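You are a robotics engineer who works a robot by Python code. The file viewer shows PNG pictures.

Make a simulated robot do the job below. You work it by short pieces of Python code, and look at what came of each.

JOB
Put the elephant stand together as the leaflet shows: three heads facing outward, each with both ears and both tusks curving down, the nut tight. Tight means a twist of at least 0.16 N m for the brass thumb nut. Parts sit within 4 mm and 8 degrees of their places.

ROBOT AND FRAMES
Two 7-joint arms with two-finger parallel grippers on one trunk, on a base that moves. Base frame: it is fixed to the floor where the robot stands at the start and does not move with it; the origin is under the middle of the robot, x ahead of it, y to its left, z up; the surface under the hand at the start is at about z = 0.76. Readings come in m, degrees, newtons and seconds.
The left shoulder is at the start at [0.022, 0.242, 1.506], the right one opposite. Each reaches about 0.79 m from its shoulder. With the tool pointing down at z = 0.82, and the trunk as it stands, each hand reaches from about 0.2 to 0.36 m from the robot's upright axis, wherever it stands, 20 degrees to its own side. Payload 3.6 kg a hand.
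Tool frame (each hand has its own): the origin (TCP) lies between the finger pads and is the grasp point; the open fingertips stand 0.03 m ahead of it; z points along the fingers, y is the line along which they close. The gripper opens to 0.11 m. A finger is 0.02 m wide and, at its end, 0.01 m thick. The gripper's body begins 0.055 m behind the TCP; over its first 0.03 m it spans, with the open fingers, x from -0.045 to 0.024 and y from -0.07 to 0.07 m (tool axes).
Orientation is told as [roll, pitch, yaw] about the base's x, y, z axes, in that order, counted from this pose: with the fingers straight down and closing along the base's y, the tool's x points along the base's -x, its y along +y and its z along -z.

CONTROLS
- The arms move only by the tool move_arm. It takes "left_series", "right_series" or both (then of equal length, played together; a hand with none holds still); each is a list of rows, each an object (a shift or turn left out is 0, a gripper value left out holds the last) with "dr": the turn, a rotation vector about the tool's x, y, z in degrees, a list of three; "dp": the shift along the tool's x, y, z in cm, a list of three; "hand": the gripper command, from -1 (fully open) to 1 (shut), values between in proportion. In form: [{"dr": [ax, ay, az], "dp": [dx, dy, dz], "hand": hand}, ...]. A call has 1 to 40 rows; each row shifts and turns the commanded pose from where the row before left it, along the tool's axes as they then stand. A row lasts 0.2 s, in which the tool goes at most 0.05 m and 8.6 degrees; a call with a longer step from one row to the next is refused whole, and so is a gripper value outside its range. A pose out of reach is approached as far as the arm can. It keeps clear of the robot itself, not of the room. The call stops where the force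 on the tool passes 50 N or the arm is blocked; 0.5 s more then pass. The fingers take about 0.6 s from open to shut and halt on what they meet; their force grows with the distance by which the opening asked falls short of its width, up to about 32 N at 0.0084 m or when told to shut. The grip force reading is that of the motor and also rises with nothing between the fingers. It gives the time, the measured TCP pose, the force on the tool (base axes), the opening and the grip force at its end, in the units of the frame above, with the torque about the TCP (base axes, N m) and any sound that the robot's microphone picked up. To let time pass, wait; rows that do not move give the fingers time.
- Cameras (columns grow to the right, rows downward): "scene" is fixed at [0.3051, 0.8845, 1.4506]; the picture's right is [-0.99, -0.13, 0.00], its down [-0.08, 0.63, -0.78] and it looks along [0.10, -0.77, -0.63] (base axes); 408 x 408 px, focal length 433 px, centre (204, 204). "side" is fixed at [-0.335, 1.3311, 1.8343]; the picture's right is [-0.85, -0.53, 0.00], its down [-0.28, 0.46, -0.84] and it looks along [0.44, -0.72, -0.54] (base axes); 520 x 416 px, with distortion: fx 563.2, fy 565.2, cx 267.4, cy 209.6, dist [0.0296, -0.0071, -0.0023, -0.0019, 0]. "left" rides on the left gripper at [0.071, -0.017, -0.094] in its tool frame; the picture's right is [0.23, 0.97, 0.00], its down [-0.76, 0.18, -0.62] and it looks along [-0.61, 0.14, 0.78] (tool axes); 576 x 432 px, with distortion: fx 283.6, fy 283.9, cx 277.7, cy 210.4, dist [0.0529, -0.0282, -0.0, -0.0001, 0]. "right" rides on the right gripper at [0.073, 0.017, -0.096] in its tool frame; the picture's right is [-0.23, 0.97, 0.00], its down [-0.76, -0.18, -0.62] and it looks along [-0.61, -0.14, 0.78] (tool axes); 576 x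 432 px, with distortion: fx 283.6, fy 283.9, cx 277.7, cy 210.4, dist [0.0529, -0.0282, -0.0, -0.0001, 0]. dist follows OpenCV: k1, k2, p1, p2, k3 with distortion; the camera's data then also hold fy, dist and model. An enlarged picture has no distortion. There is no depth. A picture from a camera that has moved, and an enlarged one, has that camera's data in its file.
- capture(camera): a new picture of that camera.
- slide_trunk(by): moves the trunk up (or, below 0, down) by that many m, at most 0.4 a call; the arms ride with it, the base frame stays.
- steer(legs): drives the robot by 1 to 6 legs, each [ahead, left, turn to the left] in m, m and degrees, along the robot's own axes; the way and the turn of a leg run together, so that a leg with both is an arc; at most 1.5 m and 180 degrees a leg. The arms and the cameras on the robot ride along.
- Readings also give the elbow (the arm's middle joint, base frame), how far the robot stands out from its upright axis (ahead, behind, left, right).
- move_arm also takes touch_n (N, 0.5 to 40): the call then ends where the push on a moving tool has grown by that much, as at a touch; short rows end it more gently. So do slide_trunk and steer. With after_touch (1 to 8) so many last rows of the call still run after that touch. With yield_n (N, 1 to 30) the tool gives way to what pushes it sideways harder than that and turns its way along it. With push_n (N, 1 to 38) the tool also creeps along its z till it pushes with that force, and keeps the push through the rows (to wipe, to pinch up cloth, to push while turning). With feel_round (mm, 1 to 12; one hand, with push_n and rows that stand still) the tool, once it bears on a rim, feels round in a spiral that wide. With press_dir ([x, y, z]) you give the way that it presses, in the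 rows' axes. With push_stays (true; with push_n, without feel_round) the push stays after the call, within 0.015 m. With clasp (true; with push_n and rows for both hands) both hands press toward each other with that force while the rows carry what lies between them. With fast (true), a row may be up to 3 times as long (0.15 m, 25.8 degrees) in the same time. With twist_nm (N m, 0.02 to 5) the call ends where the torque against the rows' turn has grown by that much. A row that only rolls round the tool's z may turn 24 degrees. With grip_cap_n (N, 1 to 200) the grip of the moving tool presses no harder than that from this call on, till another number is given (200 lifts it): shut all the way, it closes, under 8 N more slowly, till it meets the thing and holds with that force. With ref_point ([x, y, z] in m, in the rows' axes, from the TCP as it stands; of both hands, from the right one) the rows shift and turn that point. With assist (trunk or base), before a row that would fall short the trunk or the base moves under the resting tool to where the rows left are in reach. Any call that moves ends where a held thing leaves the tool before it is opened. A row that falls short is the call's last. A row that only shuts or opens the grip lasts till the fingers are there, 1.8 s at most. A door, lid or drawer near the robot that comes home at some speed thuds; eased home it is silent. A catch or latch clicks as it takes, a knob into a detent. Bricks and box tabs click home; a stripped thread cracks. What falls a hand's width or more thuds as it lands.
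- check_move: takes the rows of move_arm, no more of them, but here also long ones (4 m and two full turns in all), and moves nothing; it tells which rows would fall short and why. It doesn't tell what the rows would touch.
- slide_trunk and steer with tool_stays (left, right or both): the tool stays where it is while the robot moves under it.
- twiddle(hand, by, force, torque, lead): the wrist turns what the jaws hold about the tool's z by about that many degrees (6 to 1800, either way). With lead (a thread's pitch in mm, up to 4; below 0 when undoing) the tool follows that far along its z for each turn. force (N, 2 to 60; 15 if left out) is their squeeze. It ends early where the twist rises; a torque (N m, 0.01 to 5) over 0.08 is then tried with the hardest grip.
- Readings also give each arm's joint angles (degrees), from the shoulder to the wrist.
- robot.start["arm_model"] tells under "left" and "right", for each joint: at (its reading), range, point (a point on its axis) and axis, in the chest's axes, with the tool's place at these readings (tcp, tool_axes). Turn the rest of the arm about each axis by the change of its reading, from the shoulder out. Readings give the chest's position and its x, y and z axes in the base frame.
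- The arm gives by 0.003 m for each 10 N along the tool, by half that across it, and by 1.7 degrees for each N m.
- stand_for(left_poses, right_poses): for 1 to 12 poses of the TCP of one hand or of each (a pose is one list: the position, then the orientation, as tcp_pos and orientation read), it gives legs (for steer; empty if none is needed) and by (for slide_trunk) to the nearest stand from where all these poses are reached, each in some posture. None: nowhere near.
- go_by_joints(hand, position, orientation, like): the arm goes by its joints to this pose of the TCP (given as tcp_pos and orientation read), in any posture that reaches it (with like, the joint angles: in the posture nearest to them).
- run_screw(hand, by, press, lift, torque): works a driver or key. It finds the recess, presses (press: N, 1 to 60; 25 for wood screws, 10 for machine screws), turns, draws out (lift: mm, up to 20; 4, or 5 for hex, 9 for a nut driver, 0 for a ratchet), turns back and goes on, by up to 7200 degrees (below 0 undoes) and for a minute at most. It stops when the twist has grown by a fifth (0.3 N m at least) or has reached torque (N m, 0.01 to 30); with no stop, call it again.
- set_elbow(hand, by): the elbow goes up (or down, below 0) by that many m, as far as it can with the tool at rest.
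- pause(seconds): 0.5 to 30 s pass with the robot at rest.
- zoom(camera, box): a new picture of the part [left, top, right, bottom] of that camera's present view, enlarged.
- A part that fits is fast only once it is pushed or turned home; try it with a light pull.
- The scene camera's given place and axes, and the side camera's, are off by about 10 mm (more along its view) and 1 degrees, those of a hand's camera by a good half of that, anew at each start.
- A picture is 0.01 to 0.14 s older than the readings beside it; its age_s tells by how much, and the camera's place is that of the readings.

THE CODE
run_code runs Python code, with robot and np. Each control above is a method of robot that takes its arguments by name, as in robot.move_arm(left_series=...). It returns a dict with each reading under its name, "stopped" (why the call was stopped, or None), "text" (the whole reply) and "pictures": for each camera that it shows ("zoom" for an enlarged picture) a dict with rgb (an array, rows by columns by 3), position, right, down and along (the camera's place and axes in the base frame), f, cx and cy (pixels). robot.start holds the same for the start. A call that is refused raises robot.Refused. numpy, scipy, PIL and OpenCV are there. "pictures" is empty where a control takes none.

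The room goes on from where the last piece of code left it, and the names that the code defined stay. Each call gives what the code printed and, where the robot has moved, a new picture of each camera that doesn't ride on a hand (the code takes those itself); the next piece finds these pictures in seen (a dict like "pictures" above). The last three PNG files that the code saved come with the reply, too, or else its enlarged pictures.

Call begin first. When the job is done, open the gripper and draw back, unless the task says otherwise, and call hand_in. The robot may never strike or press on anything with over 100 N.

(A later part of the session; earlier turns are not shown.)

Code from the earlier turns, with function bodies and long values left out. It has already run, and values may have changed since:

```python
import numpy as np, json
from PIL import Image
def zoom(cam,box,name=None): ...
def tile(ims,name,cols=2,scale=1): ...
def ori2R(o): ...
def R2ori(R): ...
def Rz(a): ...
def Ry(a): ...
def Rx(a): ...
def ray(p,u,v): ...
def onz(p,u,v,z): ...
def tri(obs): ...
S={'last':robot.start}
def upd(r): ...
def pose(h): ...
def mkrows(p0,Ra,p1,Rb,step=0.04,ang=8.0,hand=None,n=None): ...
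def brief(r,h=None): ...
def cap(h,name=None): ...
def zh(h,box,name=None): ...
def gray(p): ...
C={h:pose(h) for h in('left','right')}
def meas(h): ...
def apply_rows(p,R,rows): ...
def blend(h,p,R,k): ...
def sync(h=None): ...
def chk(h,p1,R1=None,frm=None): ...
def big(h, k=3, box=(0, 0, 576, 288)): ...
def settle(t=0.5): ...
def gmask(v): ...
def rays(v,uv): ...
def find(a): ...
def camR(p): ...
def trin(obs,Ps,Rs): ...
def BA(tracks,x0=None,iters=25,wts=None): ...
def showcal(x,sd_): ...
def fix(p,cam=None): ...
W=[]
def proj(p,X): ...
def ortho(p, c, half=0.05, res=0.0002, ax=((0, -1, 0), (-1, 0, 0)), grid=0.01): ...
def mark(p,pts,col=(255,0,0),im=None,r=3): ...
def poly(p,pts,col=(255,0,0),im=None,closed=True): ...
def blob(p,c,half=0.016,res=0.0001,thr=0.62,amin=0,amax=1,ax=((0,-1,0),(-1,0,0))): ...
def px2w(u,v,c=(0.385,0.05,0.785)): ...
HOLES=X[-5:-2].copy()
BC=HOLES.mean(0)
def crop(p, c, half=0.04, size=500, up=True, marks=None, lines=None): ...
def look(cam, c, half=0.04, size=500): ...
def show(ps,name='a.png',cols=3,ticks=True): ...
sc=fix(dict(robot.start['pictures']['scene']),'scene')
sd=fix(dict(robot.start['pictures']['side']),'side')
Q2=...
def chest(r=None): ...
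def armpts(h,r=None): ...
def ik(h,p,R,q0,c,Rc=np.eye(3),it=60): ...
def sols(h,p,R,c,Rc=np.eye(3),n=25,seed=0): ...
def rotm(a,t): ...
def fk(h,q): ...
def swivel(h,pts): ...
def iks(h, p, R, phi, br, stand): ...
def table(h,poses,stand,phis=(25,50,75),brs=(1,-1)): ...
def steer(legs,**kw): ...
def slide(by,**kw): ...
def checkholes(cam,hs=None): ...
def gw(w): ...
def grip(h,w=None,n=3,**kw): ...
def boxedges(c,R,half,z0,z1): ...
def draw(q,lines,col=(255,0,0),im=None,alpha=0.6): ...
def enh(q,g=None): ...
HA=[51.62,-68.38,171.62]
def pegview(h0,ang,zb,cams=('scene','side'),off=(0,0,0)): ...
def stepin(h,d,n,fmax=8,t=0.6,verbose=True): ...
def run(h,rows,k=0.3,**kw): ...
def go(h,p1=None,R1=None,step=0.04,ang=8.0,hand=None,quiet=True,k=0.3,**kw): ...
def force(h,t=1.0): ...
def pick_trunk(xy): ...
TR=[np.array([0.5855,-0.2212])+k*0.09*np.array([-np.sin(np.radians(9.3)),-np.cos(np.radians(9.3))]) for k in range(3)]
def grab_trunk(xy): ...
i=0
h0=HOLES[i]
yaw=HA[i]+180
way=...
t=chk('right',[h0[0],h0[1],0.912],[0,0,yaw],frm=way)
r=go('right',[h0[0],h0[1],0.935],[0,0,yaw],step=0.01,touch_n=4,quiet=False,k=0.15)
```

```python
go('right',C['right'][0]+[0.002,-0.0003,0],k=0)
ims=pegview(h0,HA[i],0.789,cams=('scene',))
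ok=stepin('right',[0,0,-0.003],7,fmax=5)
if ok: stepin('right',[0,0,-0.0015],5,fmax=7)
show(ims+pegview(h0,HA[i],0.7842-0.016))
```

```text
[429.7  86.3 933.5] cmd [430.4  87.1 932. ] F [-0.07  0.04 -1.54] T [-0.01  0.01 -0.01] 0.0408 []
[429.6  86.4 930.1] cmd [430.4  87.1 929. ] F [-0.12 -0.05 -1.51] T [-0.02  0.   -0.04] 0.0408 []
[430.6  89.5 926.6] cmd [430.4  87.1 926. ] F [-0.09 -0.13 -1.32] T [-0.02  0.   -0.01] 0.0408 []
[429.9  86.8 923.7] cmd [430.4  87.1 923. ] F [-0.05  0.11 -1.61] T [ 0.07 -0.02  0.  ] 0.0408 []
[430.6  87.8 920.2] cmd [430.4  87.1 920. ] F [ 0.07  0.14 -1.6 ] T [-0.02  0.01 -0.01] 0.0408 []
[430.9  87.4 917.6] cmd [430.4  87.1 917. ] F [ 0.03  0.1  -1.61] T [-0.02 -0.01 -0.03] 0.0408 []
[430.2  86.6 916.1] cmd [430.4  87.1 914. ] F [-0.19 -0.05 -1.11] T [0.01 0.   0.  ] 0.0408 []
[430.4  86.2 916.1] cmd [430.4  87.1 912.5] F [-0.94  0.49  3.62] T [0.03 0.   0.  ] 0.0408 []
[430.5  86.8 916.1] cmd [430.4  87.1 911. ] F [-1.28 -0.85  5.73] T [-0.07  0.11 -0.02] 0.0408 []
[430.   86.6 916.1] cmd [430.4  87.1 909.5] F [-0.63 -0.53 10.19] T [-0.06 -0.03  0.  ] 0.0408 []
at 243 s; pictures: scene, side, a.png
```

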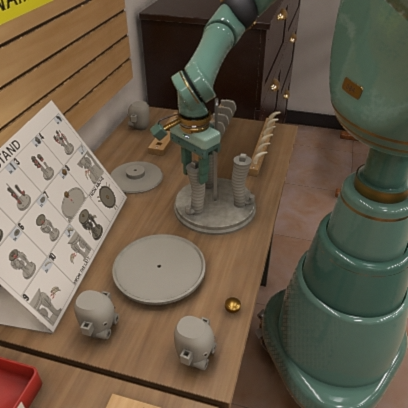

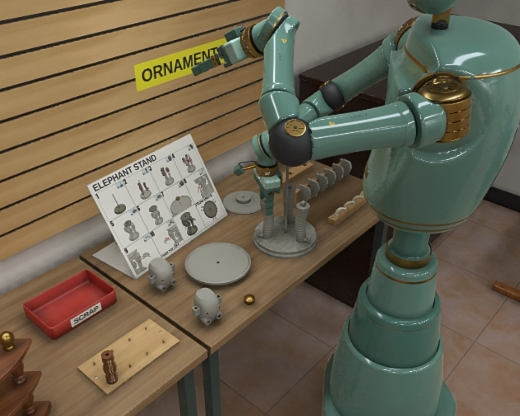

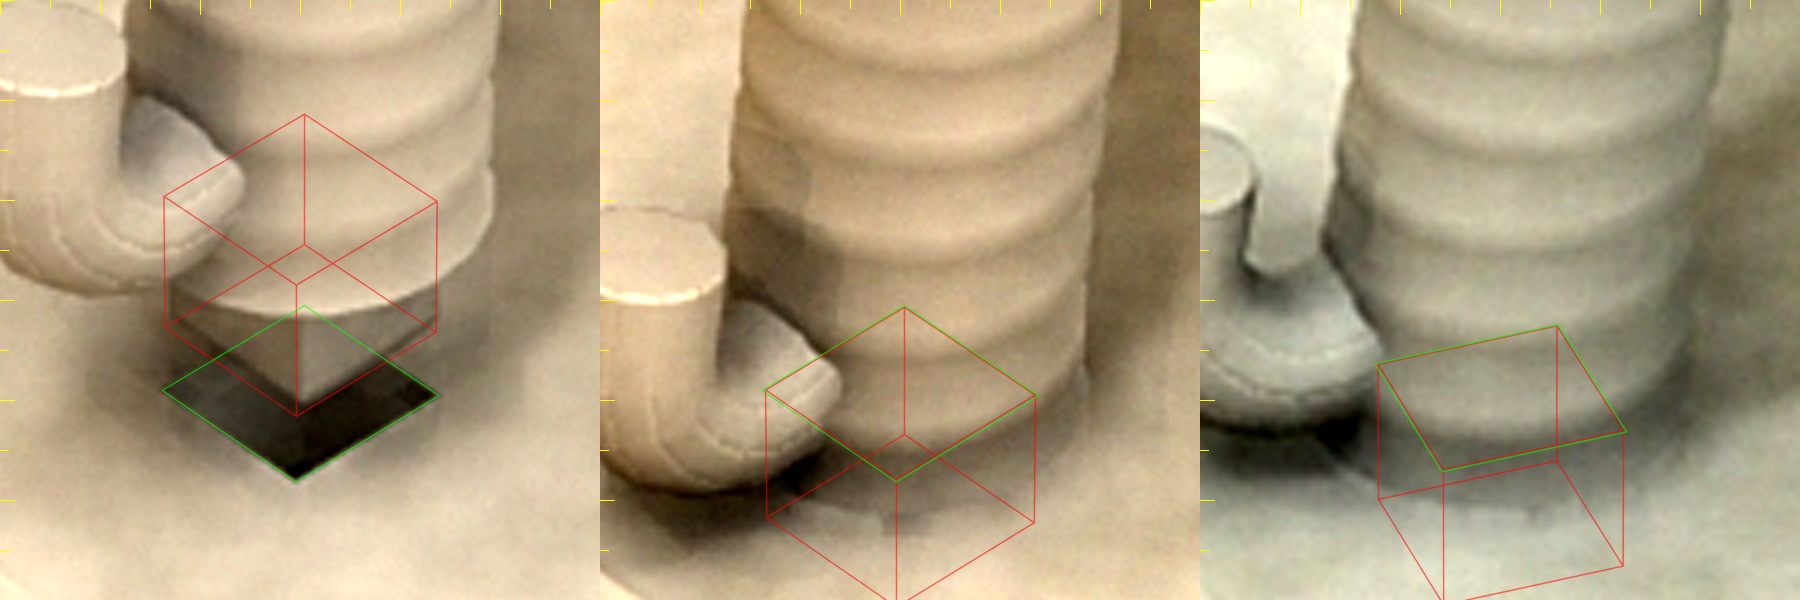

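```python
go('right',C['right'][0]+[0,0,0.0035],k=0)
grip('right',0.07)
go('right',C['right'][0]+[0,0,0.05],step=0.015,touch_n=5)
go('right',[0.44,0.10,1.12],step=0.03)
go('right',[0.54,-0.12,1.12],[0,0,171])
print(chk('right',[0.64,-0.33,1.0],[0,0,171]))
r=go('right',[0.62,-0.30,1.05],[0,0,171],hand=-1); settle(); print(r['right_joint angles'])
Q=[look('right',[0.69,-0.33,0.81],0.06,600),look('scene',[0.69,-0.33,0.81],0.06,600),look('side',[0.69,-0.33,0.81],0.06,600),crop(W[29],[0.69,-0.33,0.81],0.06,600),crop(W[17],[0.69,-0.33,0.81],0.06,600),crop(W[26],[0.69,-0.33,0.81],0.06,600)]
show(Q)
```

```text
every row is in reach
[53.7, 67.9, -62.6, 69.9, 107.8, -92.9, -118.4]
at 254 s; pictures: scene, side, a.png
```

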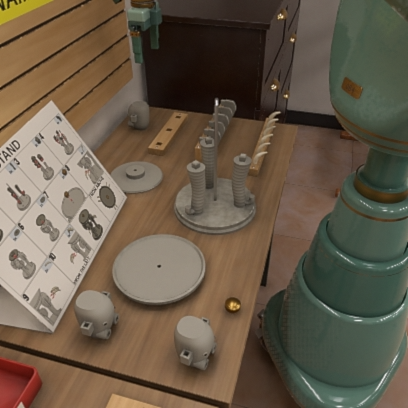

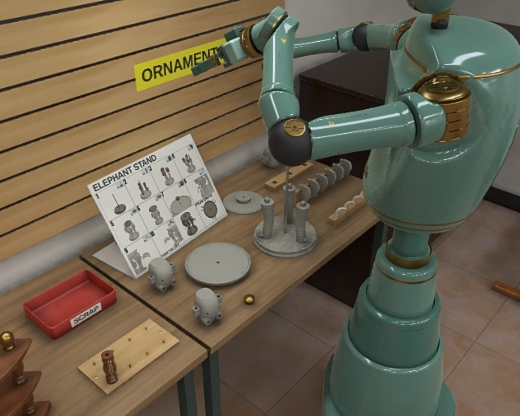

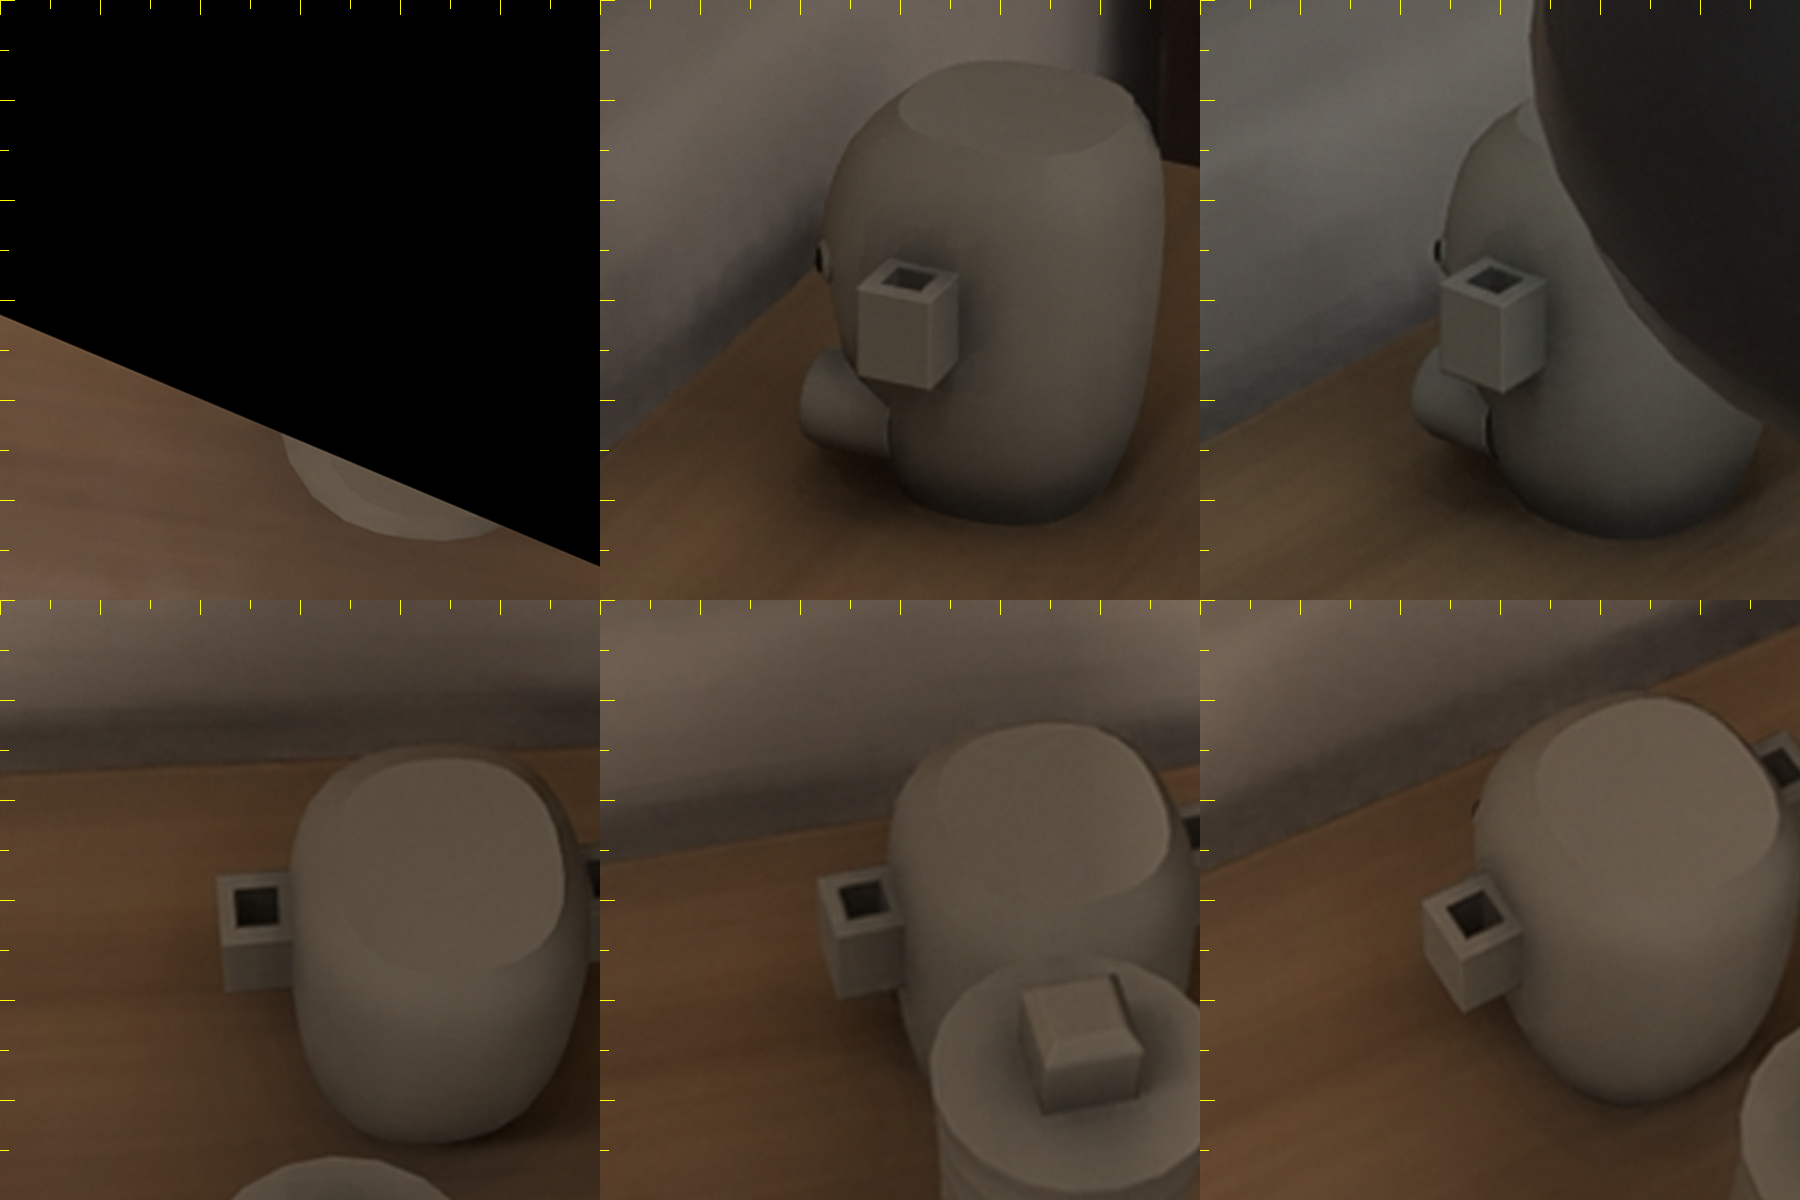

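```python
X_,r_=tri([(Q[1],309,279),(Q[2],296,279),(Q[3],258,307),(Q[4],265,299),(Q[5],275,314)]); print(X_.round(4),(r_*1000).round(1))
# heads 1 and 2 from the earlier crops
for ob in ([(0,154,314),(1,118,259),(2,0,0)][:2],[(0,345,130),(1,362,150),(2,252,311)],[(3,213,367),(4,123,291)],[(3,358,140),(4,378,183)],[(0,294,428),(1,247,422)],[(0,382,336),(1,364,367)],[(3,356,446),(4,250,455)],[(3,421,336),(4,375,398)]):
    X2,r_=tri([(Q2[i],u,v) for i,u,v in ob]); print(X2.round(4),(r_*1000).round(1))
show([ortho(W[i],[X_[0],X_[1]-0.037,X_[2]],0.06,0.0002) for i in (29,17,26)])
b=big('right',2.5); b=fix(b); Image.fromarray(b['rgb']).save('b.png')
print('table back',[onz(W[30],u,v,0.76).round(3) for u,v in((365,380),(505,232))])
# wall slats: lower edge of lowest slat seen by the scene camera and the side camera
show([look('scene',[0.76,-0.45,0.9],0.2,700),look('side',[0.76,-0.45,0.9],0.2,700)],'c.png')
```

```text
[ 0.6849 -0.3204  0.8201] [0.2 0.3 0.4 0.2 0.2]
[0.5724 0.4616 0.8198] [0.1 0.1]
[0.5603 0.3918 0.8207] [0.7 0.5 0.9]
[0.3902 0.4965 0.8197] [0. 0.]
[0.368  0.428  0.8194] [0.6 0.6]
[0.5426 0.4484 0.7795] [0.2 0.2]
[0.537  0.414  0.7796] [0.4 0.4]
[0.3577 0.4888 0.7809] [0.5 0.5]
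[0.3471 0.455  0.7809] [0.3 0.3]
table back [array([ 0.784, -0.169,  0.76 ]), array([ 0.741, -0.413,  0.76 ])]
at 254 s; pictures: a.png, b.png, c.png
```

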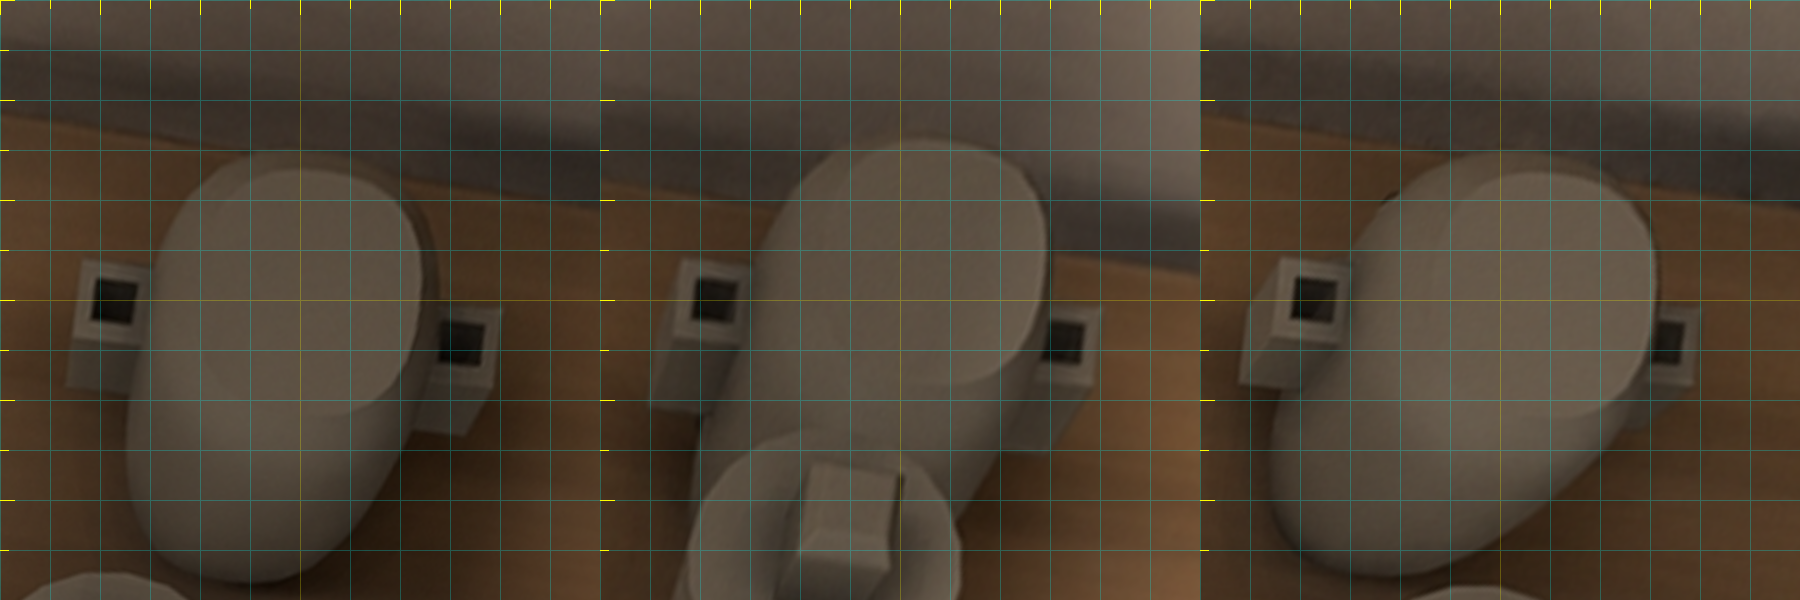

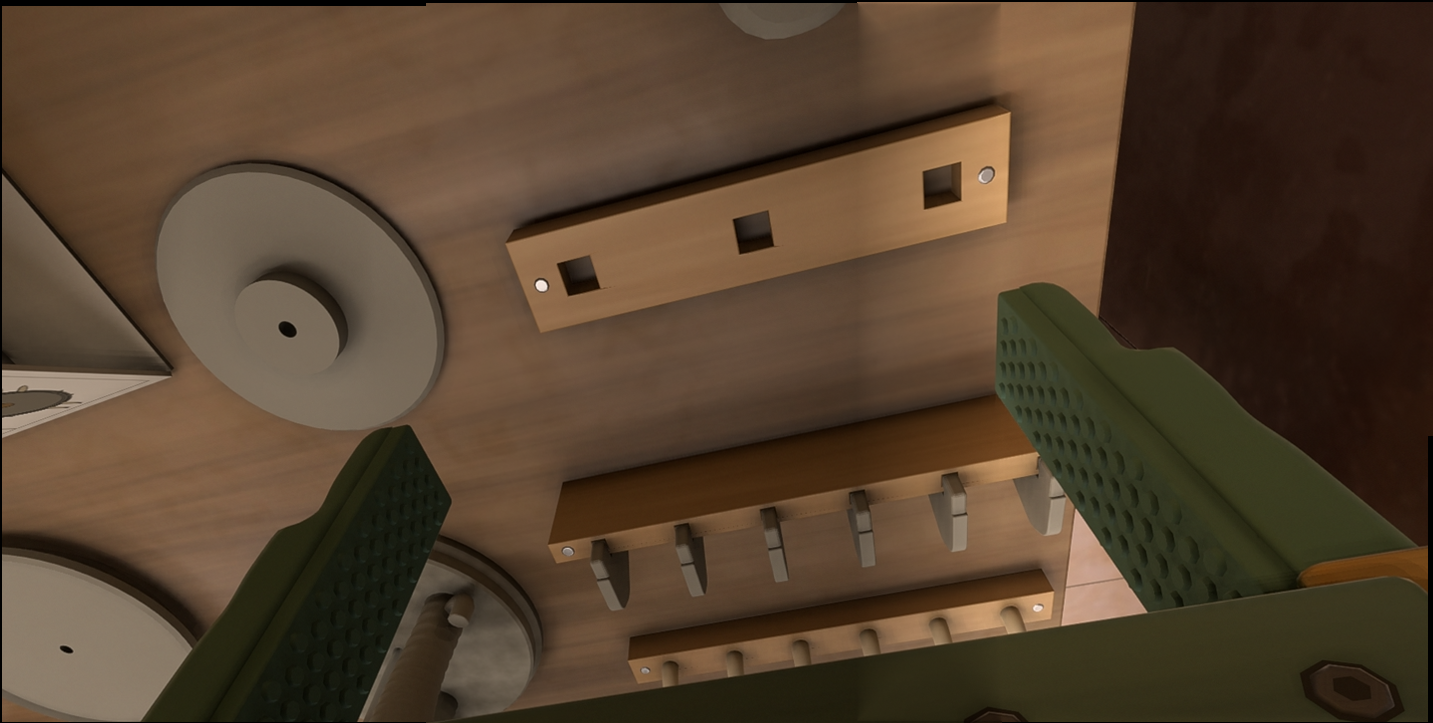

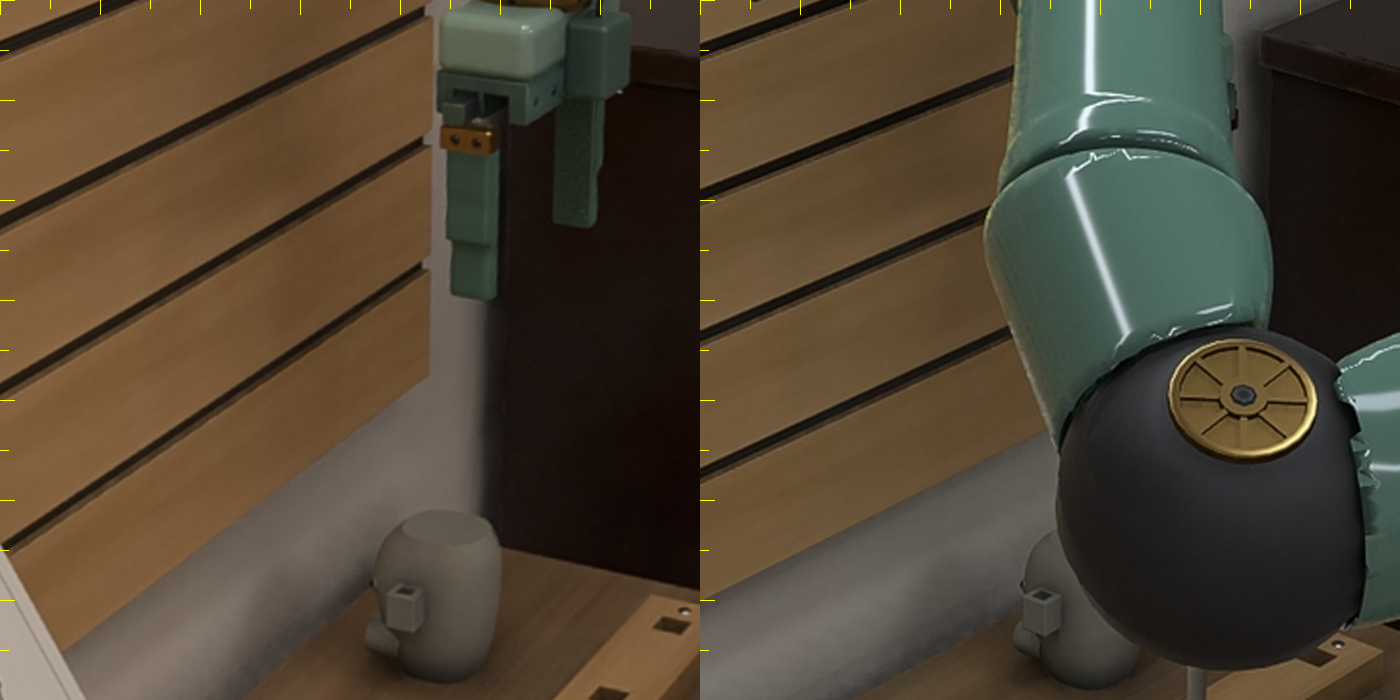

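```python
H3=np.array([0.6806,-0.3551]); az3=-7.1
go('right',[0.58,-0.30,1.18],[0,0,171]); go('right',[0.58,-0.30,1.18],[0,0,80]); r=go('right',[0.58,-0.32,1.20],[0,0,az3]); print(r['right_elbow'])
slide(-0.2); print(S['last']['right_elbow'],S['last']['left_elbow'],S['last']['chest axes'])
print(chk('right',[*H3,0.835],[0,0,az3],frm=[([*H3,0.95],[0,0,az3])]))
```

```text
right p [ 0.5754 -0.2986  1.1786] o [0.1, 0.2, 170.9] F [0.7, -0.2, 0.7] T [0.01, 0.02, -0.01] w 0.1101 g 0.1 stop None
   err mm [-4.6  1.4 -1.4] deg 0.25
[0.3175, -0.4371, 1.3698]
chest [0.0434, 0.0415, 1.1851] [-0.299, 0.464] None
[0.3148, -0.4412, 1.187] [0.1629, 0.509, 1.1689] [[0.8961, 0.4183, -0.1484], [-0.4229, 0.9062, 0.0001], [0.1345, 0.0627, 0.9889]]
every row is in reach
at 263 s; pictures: scene, side
```

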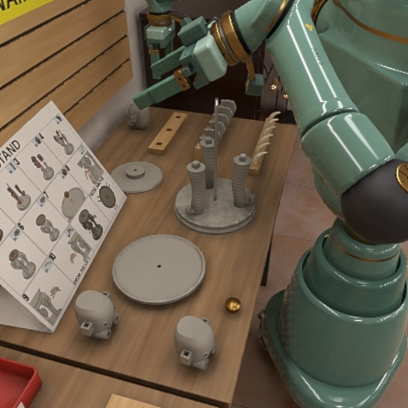

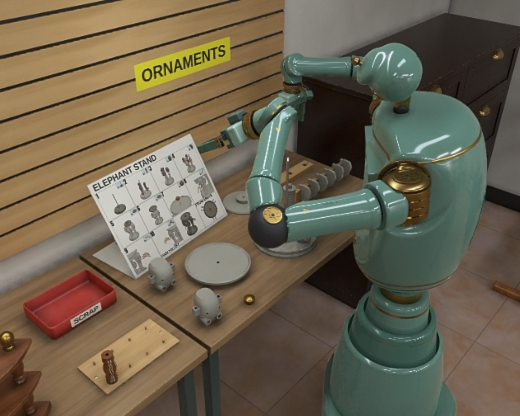

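```python
r=go('right',[*H3,0.95],[0,0,az3],step=0.03); r=go('right',[*H3,0.92],step=0.03,k=0.2); settle(); brief(S['last'],'right'); print(r['right_elbow'],r['right_joint angles'],C['right'][0])
q=look('right',[*H3,0.82],0.065,600)
show([q,ortho(q['raw'],[*H3,0.82],0.06,0.0002),look('scene',[*H3,0.85],0.1,600)])
```

```text
right p [ 0.6816 -0.355   0.9188] o [0.3, 0.2, -7.0] F [0.5, 0.3, 0.6] T [0.02, 0.0, 0.0] w 0.1101 g 0.1 stop None
[0.3921, -0.3714, 1.1098] [58.2, 67.0, -39.8, 57.3, 108.1, -112.4, 52.1] [ 0.68082 -0.3551   0.91972]
at 266 s; pictures: scene, side, a.png
```

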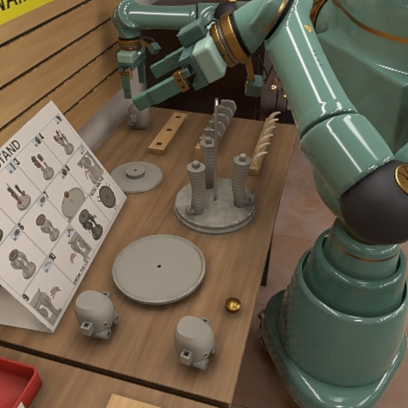

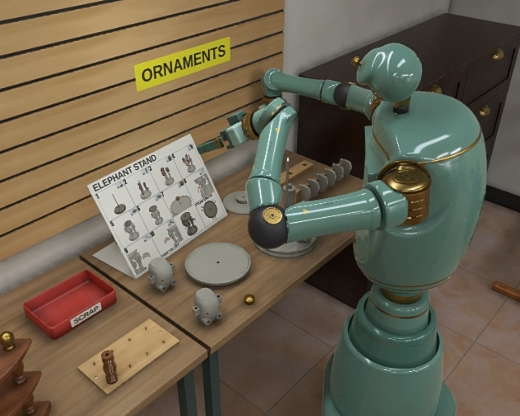

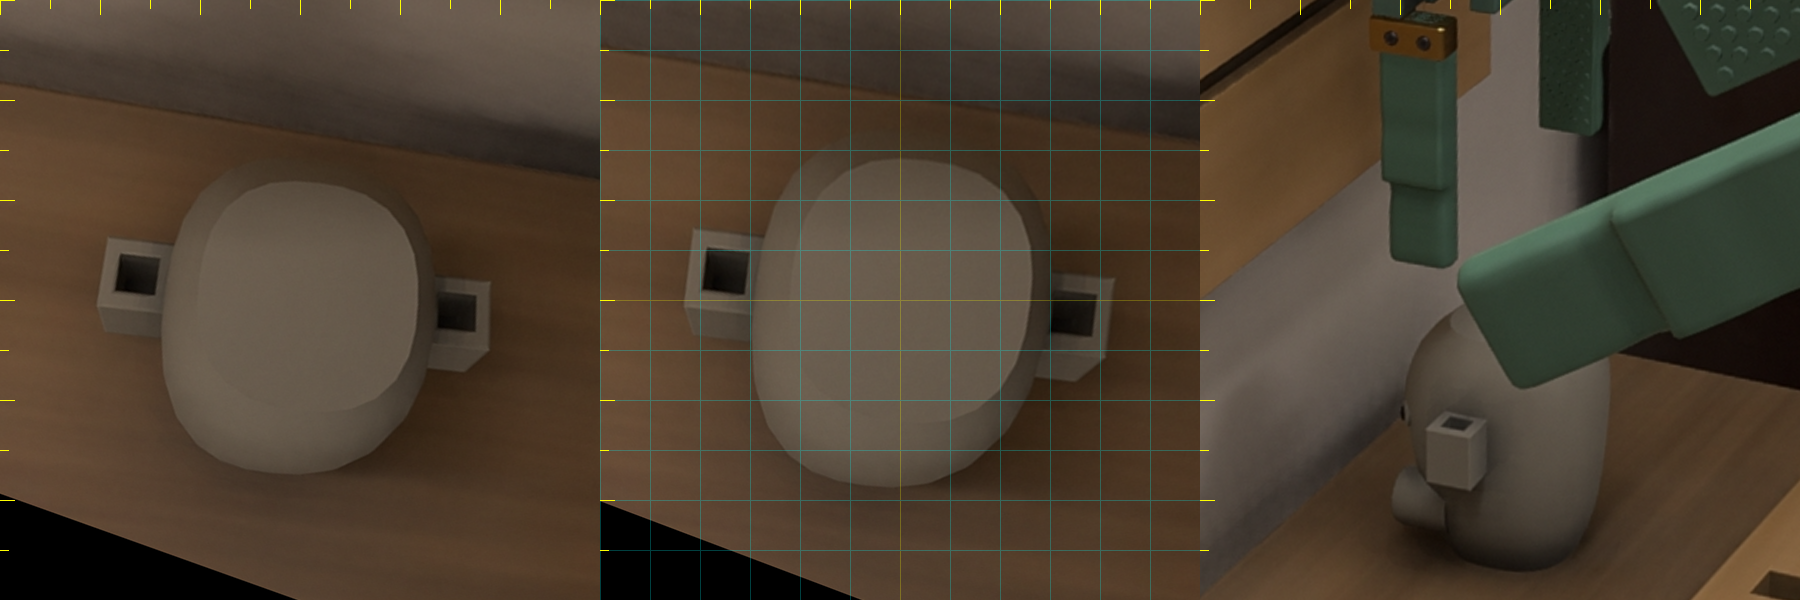

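```python
r=go('right',[H3[0]+0.0005,H3[1],0.826],[0,0,az3],step=0.015,touch_n=4,k=0.15); assert not r['stopped']
r=grip('right'); brief(r,'right'); print(force('right'),C['right'][0]); G3=C['right'][0].copy()
r=go('right',C['right'][0]+[0,0,0.03],step=0.008,k=0.1)
r=go('right',[0.62,-0.33,0.95],step=0.025,k=0.1); print(force('right'),r['right_gripper_width'])
slide(0.2); brief(S['last'])
print(chk('right',[0.56,-0.15,1.15],[65,0,0]))
```

```text
right p [ 0.6828 -0.3562  0.8492] o [0.3, 0.2, -7.0] F [0.2, -0.9, -0.1] T [0.0, 0.02, 0.01] w 0.1101 g 0.1 stop stopped in row 6 (right hand): the force on the tool changed by as much as was asked; the commanded pose now lies on the row's line, as far along as the tool got
   err mm [ 1.7 -1.1 23.2] deg 0.37
Traceback (most recent call last):
  File "code46", line 2, in <module>
    r=go('right',[H3[0]+0.0005,H3[1],0.826],[0,0,az3],step=0.015,touch_n=4,k=0.15); assert not r['stopped']
                                                                                           ^^^^^^^^^^^^^^^^
AssertionError
at 269 s; pictures: scene, side
```

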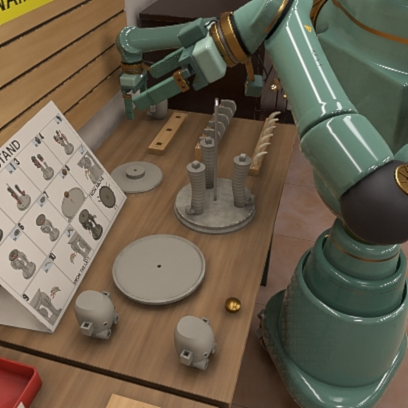

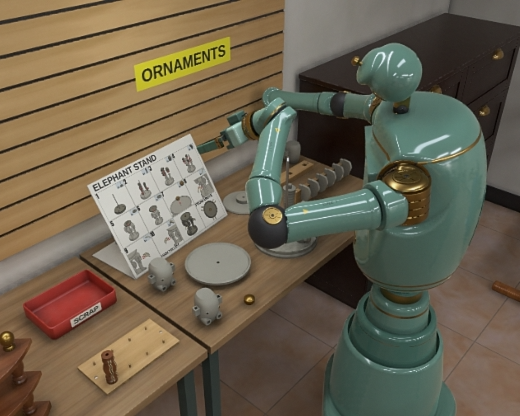

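```python
print(force('right')); print(S['last']['text'])
b=fix(big('right',2.5)); Image.fromarray(b['rgb']).save('b.png')
show([look('scene',[0.66,-0.355,0.85],0.13,700),look('side',[0.66,-0.355,0.85],0.13,700)])
```

```text
(array([-0.07,  0.05,  0.33]), array([ 0.03, -0.01, -0.04]))
clock: 270.5
left_tcp_pos: [0.4498, 0.2792, 1.1996]
left_orientation: [0.1, -59.8, 0.1]
left_wrist_force: [0.4, 0.4, 0.8]
left_mean force: [0.19, 0.1, 0.05]
left_wrist_torque: [0.02, -0.01, 0.03]
left_gripper_width: 0.1099
left_grasp_force: 0.0
left_joint angles: [93.1, 29.5, -61.0, 121.6, 78.8, -103.3, 90.1]
left_elbow: [0.1609, 0.5096, 1.167]
right_tcp_pos: [0.6829, -0.3562, 0.8494]
right_orientation: [0.3, 0.2, -7.0]
right_wrist_force: [0.1, 0.3, 0.2]
right_mean force: [-0.07, 0.05, 0.33]
right_wrist_torque: [0.03, -0.01, -0.04]
right_gripper_width: 0.1101
right_grasp_force: 0.0
right_joint angles: [53.0, 62.0, -39.7, 49.9, 101.1, -100.7, 43.1]
right_elbow: [0.395, -0.3556, 1.0788]
trunk travel left (down, up): [-0.299, 0.465]
robot x, y, heading: [-0.0065, 0.0192, 25.0]
stands out: [0.577, 0.307, 0.444, 0.696]
chest position: [0.0451, 0.0423, 1.1858]
chest axes: [[0.896, 0.4182, -0.1493], [-0.423, 0.9061, 0.0002], [0.1354, 0.063, 0.9888]]
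at 270 s; pictures: scene, side, b.png, a.png
```

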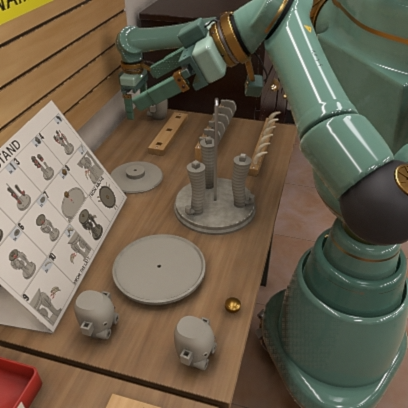

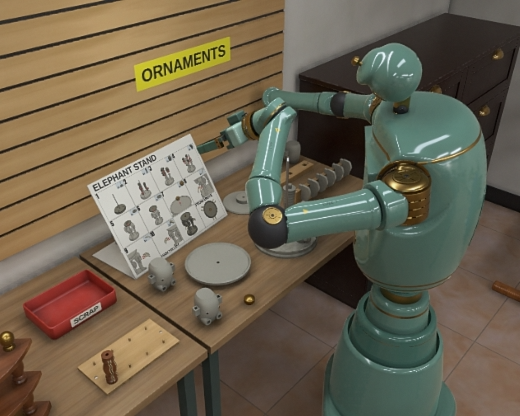

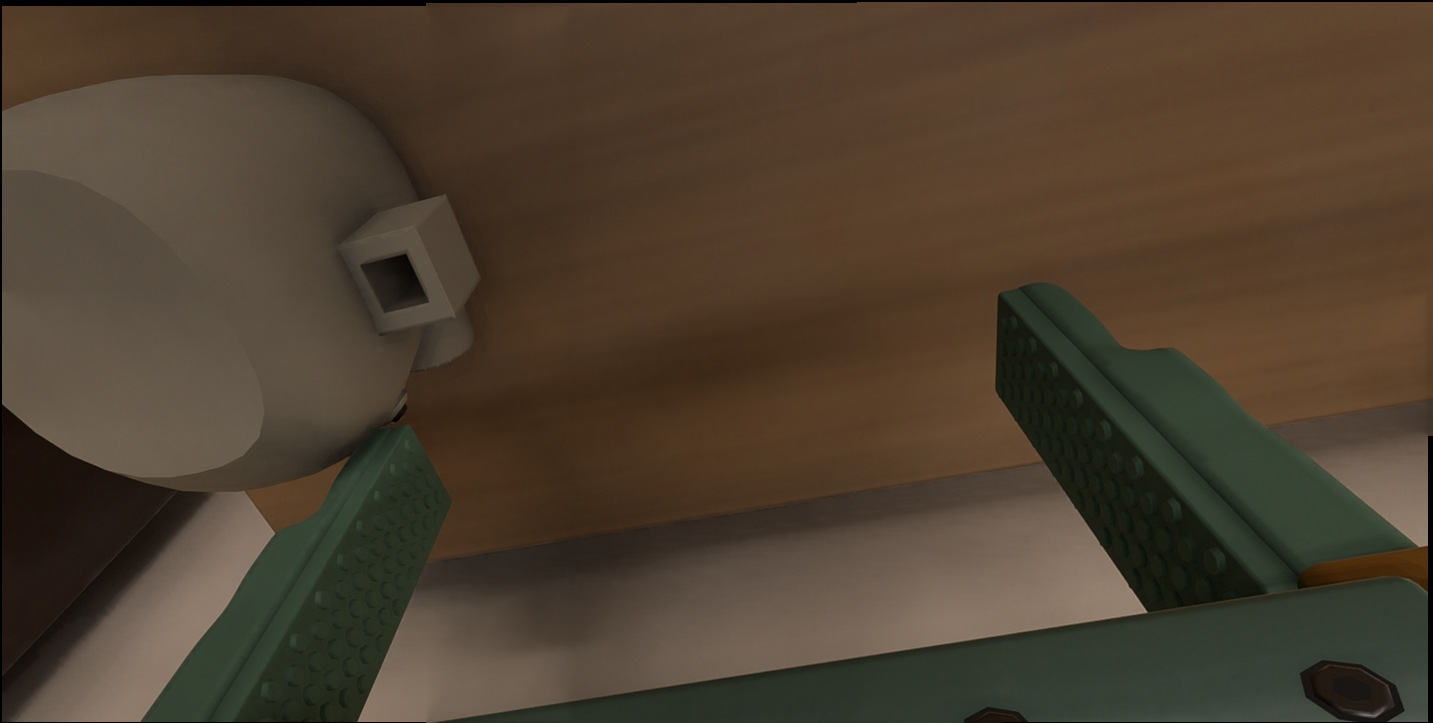

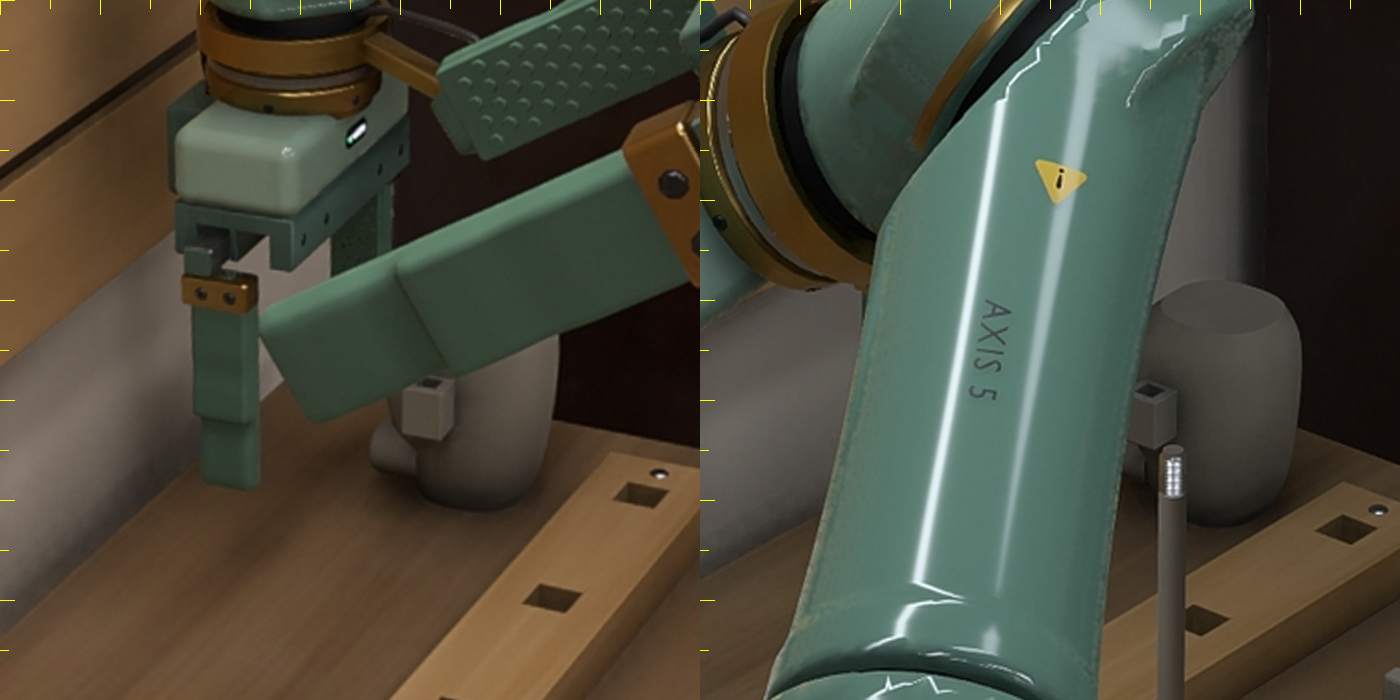

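```python
print(onz(b,395,281,0.82), onz(b,247,492,0.76))
r=go('right',C['right'][0]+[0,0,0.10],step=0.01,touch_n=4,quiet=False); settle()
b=fix(big('right',2.5)); Image.fromarray(b['rgb']).save('b.png')
show([ortho(b,[0.63,-0.41,0.82],0.08,0.0002)])
```

```text
[ 0.639419   -0.39573275  0.82      ] [ 0.6904376  -0.50918378  0.76      ]
right p [ 0.6812 -0.3542  0.9484] o [0.3, 0.1, -7.1] F [0.1, -0.2, 0.6] T [-0.05, 0.01, 0.01] w 0.1101 g 0.0 stop None
   err mm [-1.6  2.  -0.8] deg 0.14
at 275 s; pictures: scene, side, b.png, a.png
```

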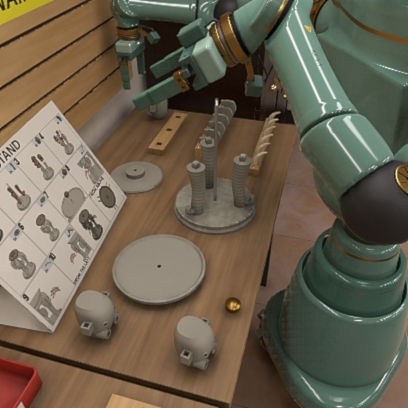

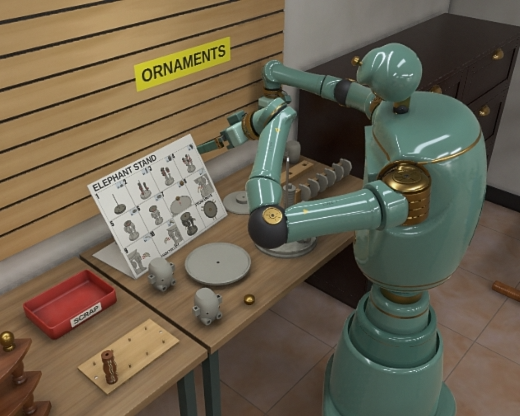

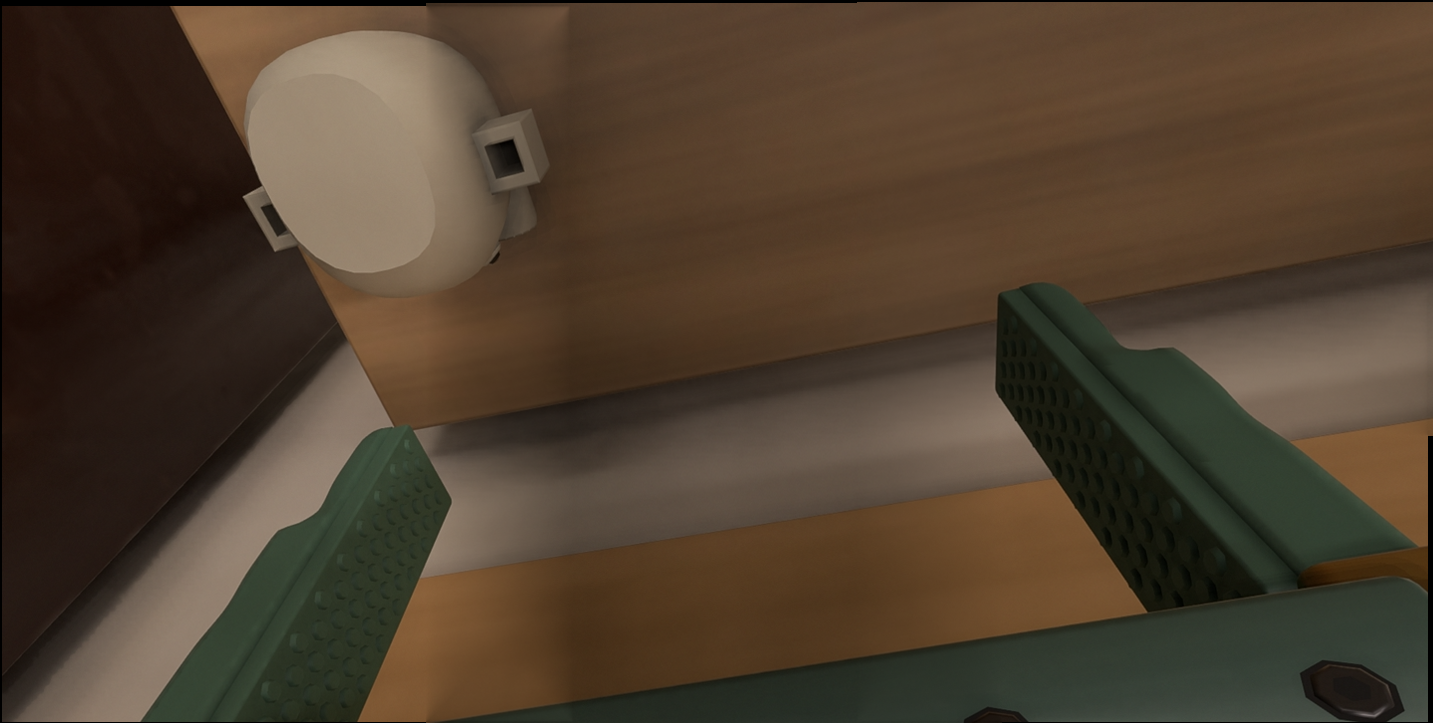

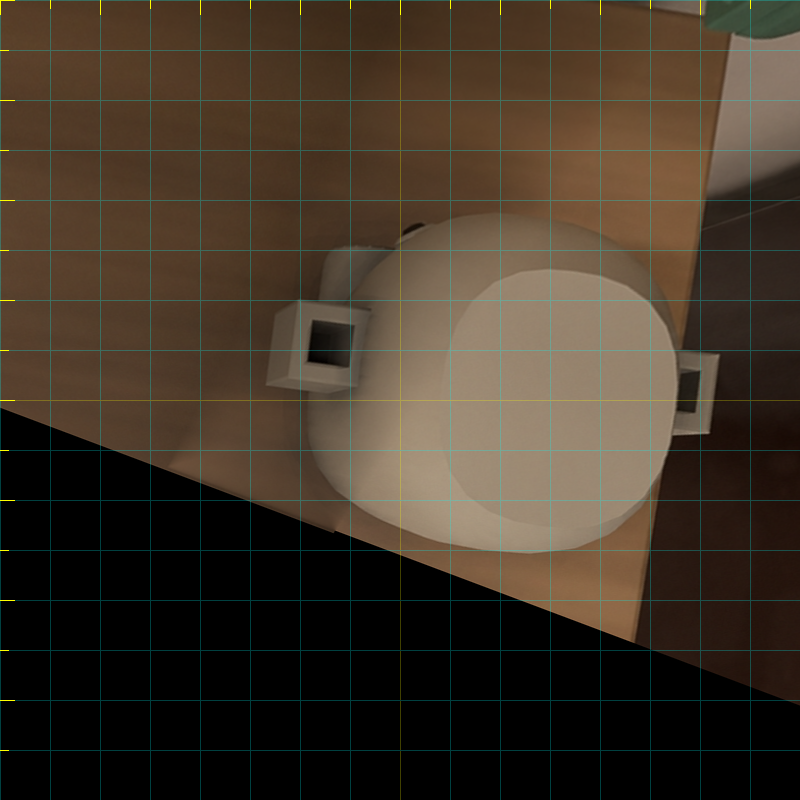

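```python
print(tri([(sc,140,14),(sd,300,77)]))
print(onz(W[30],581,228,0.0) if 0 else '', onz(b,345,322,0.0))
H3=np.array([0.6365,-0.4307]); az3=-7.5
print(chk('right',[*H3,0.826],[0,0,az3],frm=[([*H3,0.95],[0,0,az3])]))
r=go('right',[*H3,0.95],[0,0,az3],step=0.02,touch_n=5); r=go('right',[*H3,0.92],step=0.03,k=0.2); settle(); brief(S['last'],'right'); print(r['right_elbow'],r['right_joint angles'],C['right'][0])
q=look('right',[*H3,0.82],0.065,600)
show([q,ortho(q['raw'],[*H3,0.82],0.06,0.0002),look('scene',[*H3,0.85],0.1,600)])
```

```text
(array([ 0.71193608, -0.61746964,  1.04135481]), array([0.00491798, 0.00491798]))
 [ 0.84228117 -0.97235903  0.        ]
every row is in reach
right p [ 0.6356 -0.4306  0.9193] o [-0.3, 0.0, -7.5] F [0.2, 1.1, 0.8] T [-0.06, -0.01, 0.0] w 0.1101 g 0.0 stop None
[0.349, -0.4179, 1.1391] [45.0, 80.3, -38.4, 62.4, 115.5, -102.6, 43.1] [ 0.63654 -0.43064  0.9201 ]
at 281 s; pictures: scene, side, a.png
```

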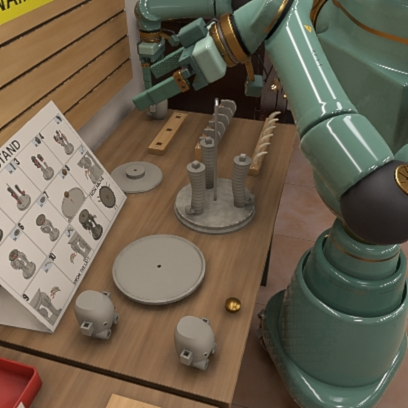

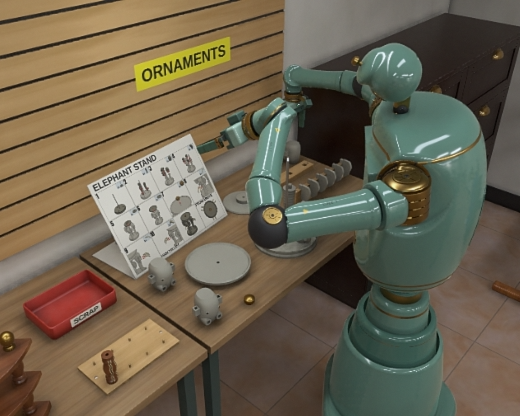

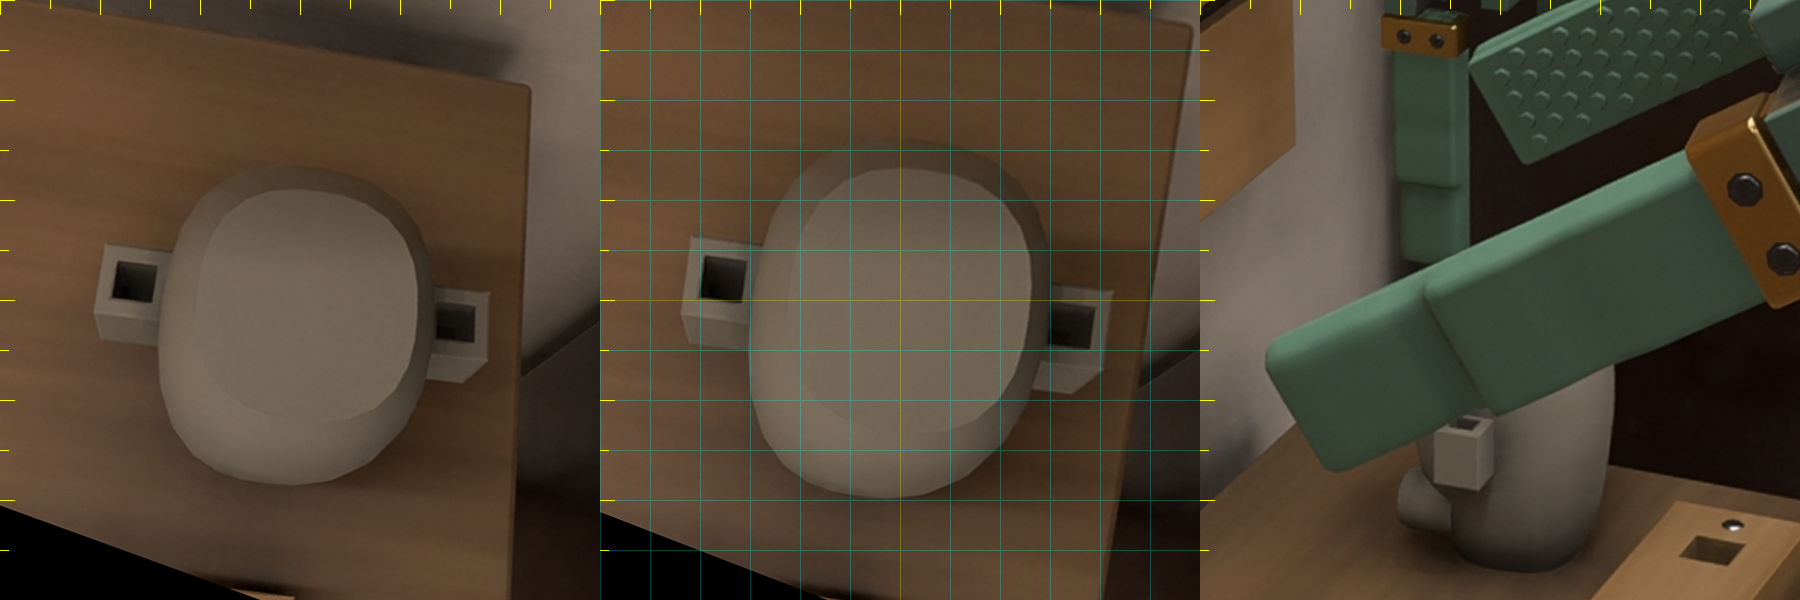

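```python
r=go('right',[H3[0],H3[1]+0.0004,0.826],[0,0,az3],step=0.015,touch_n=3,k=0.15,quiet=False)
cap('right','a.png');
```

```text
right p [ 0.6348 -0.4294  0.8253] o [-0.3, 0.0, -7.5] F [-0.7, 0.4, -0.3] T [0.01, -0.05, 0.0] w 0.1101 g 0.1 stop None
   err mm [-1.7  0.9 -0.7] deg 0.30
at 285 s; pictures: scene, side, a.png
```

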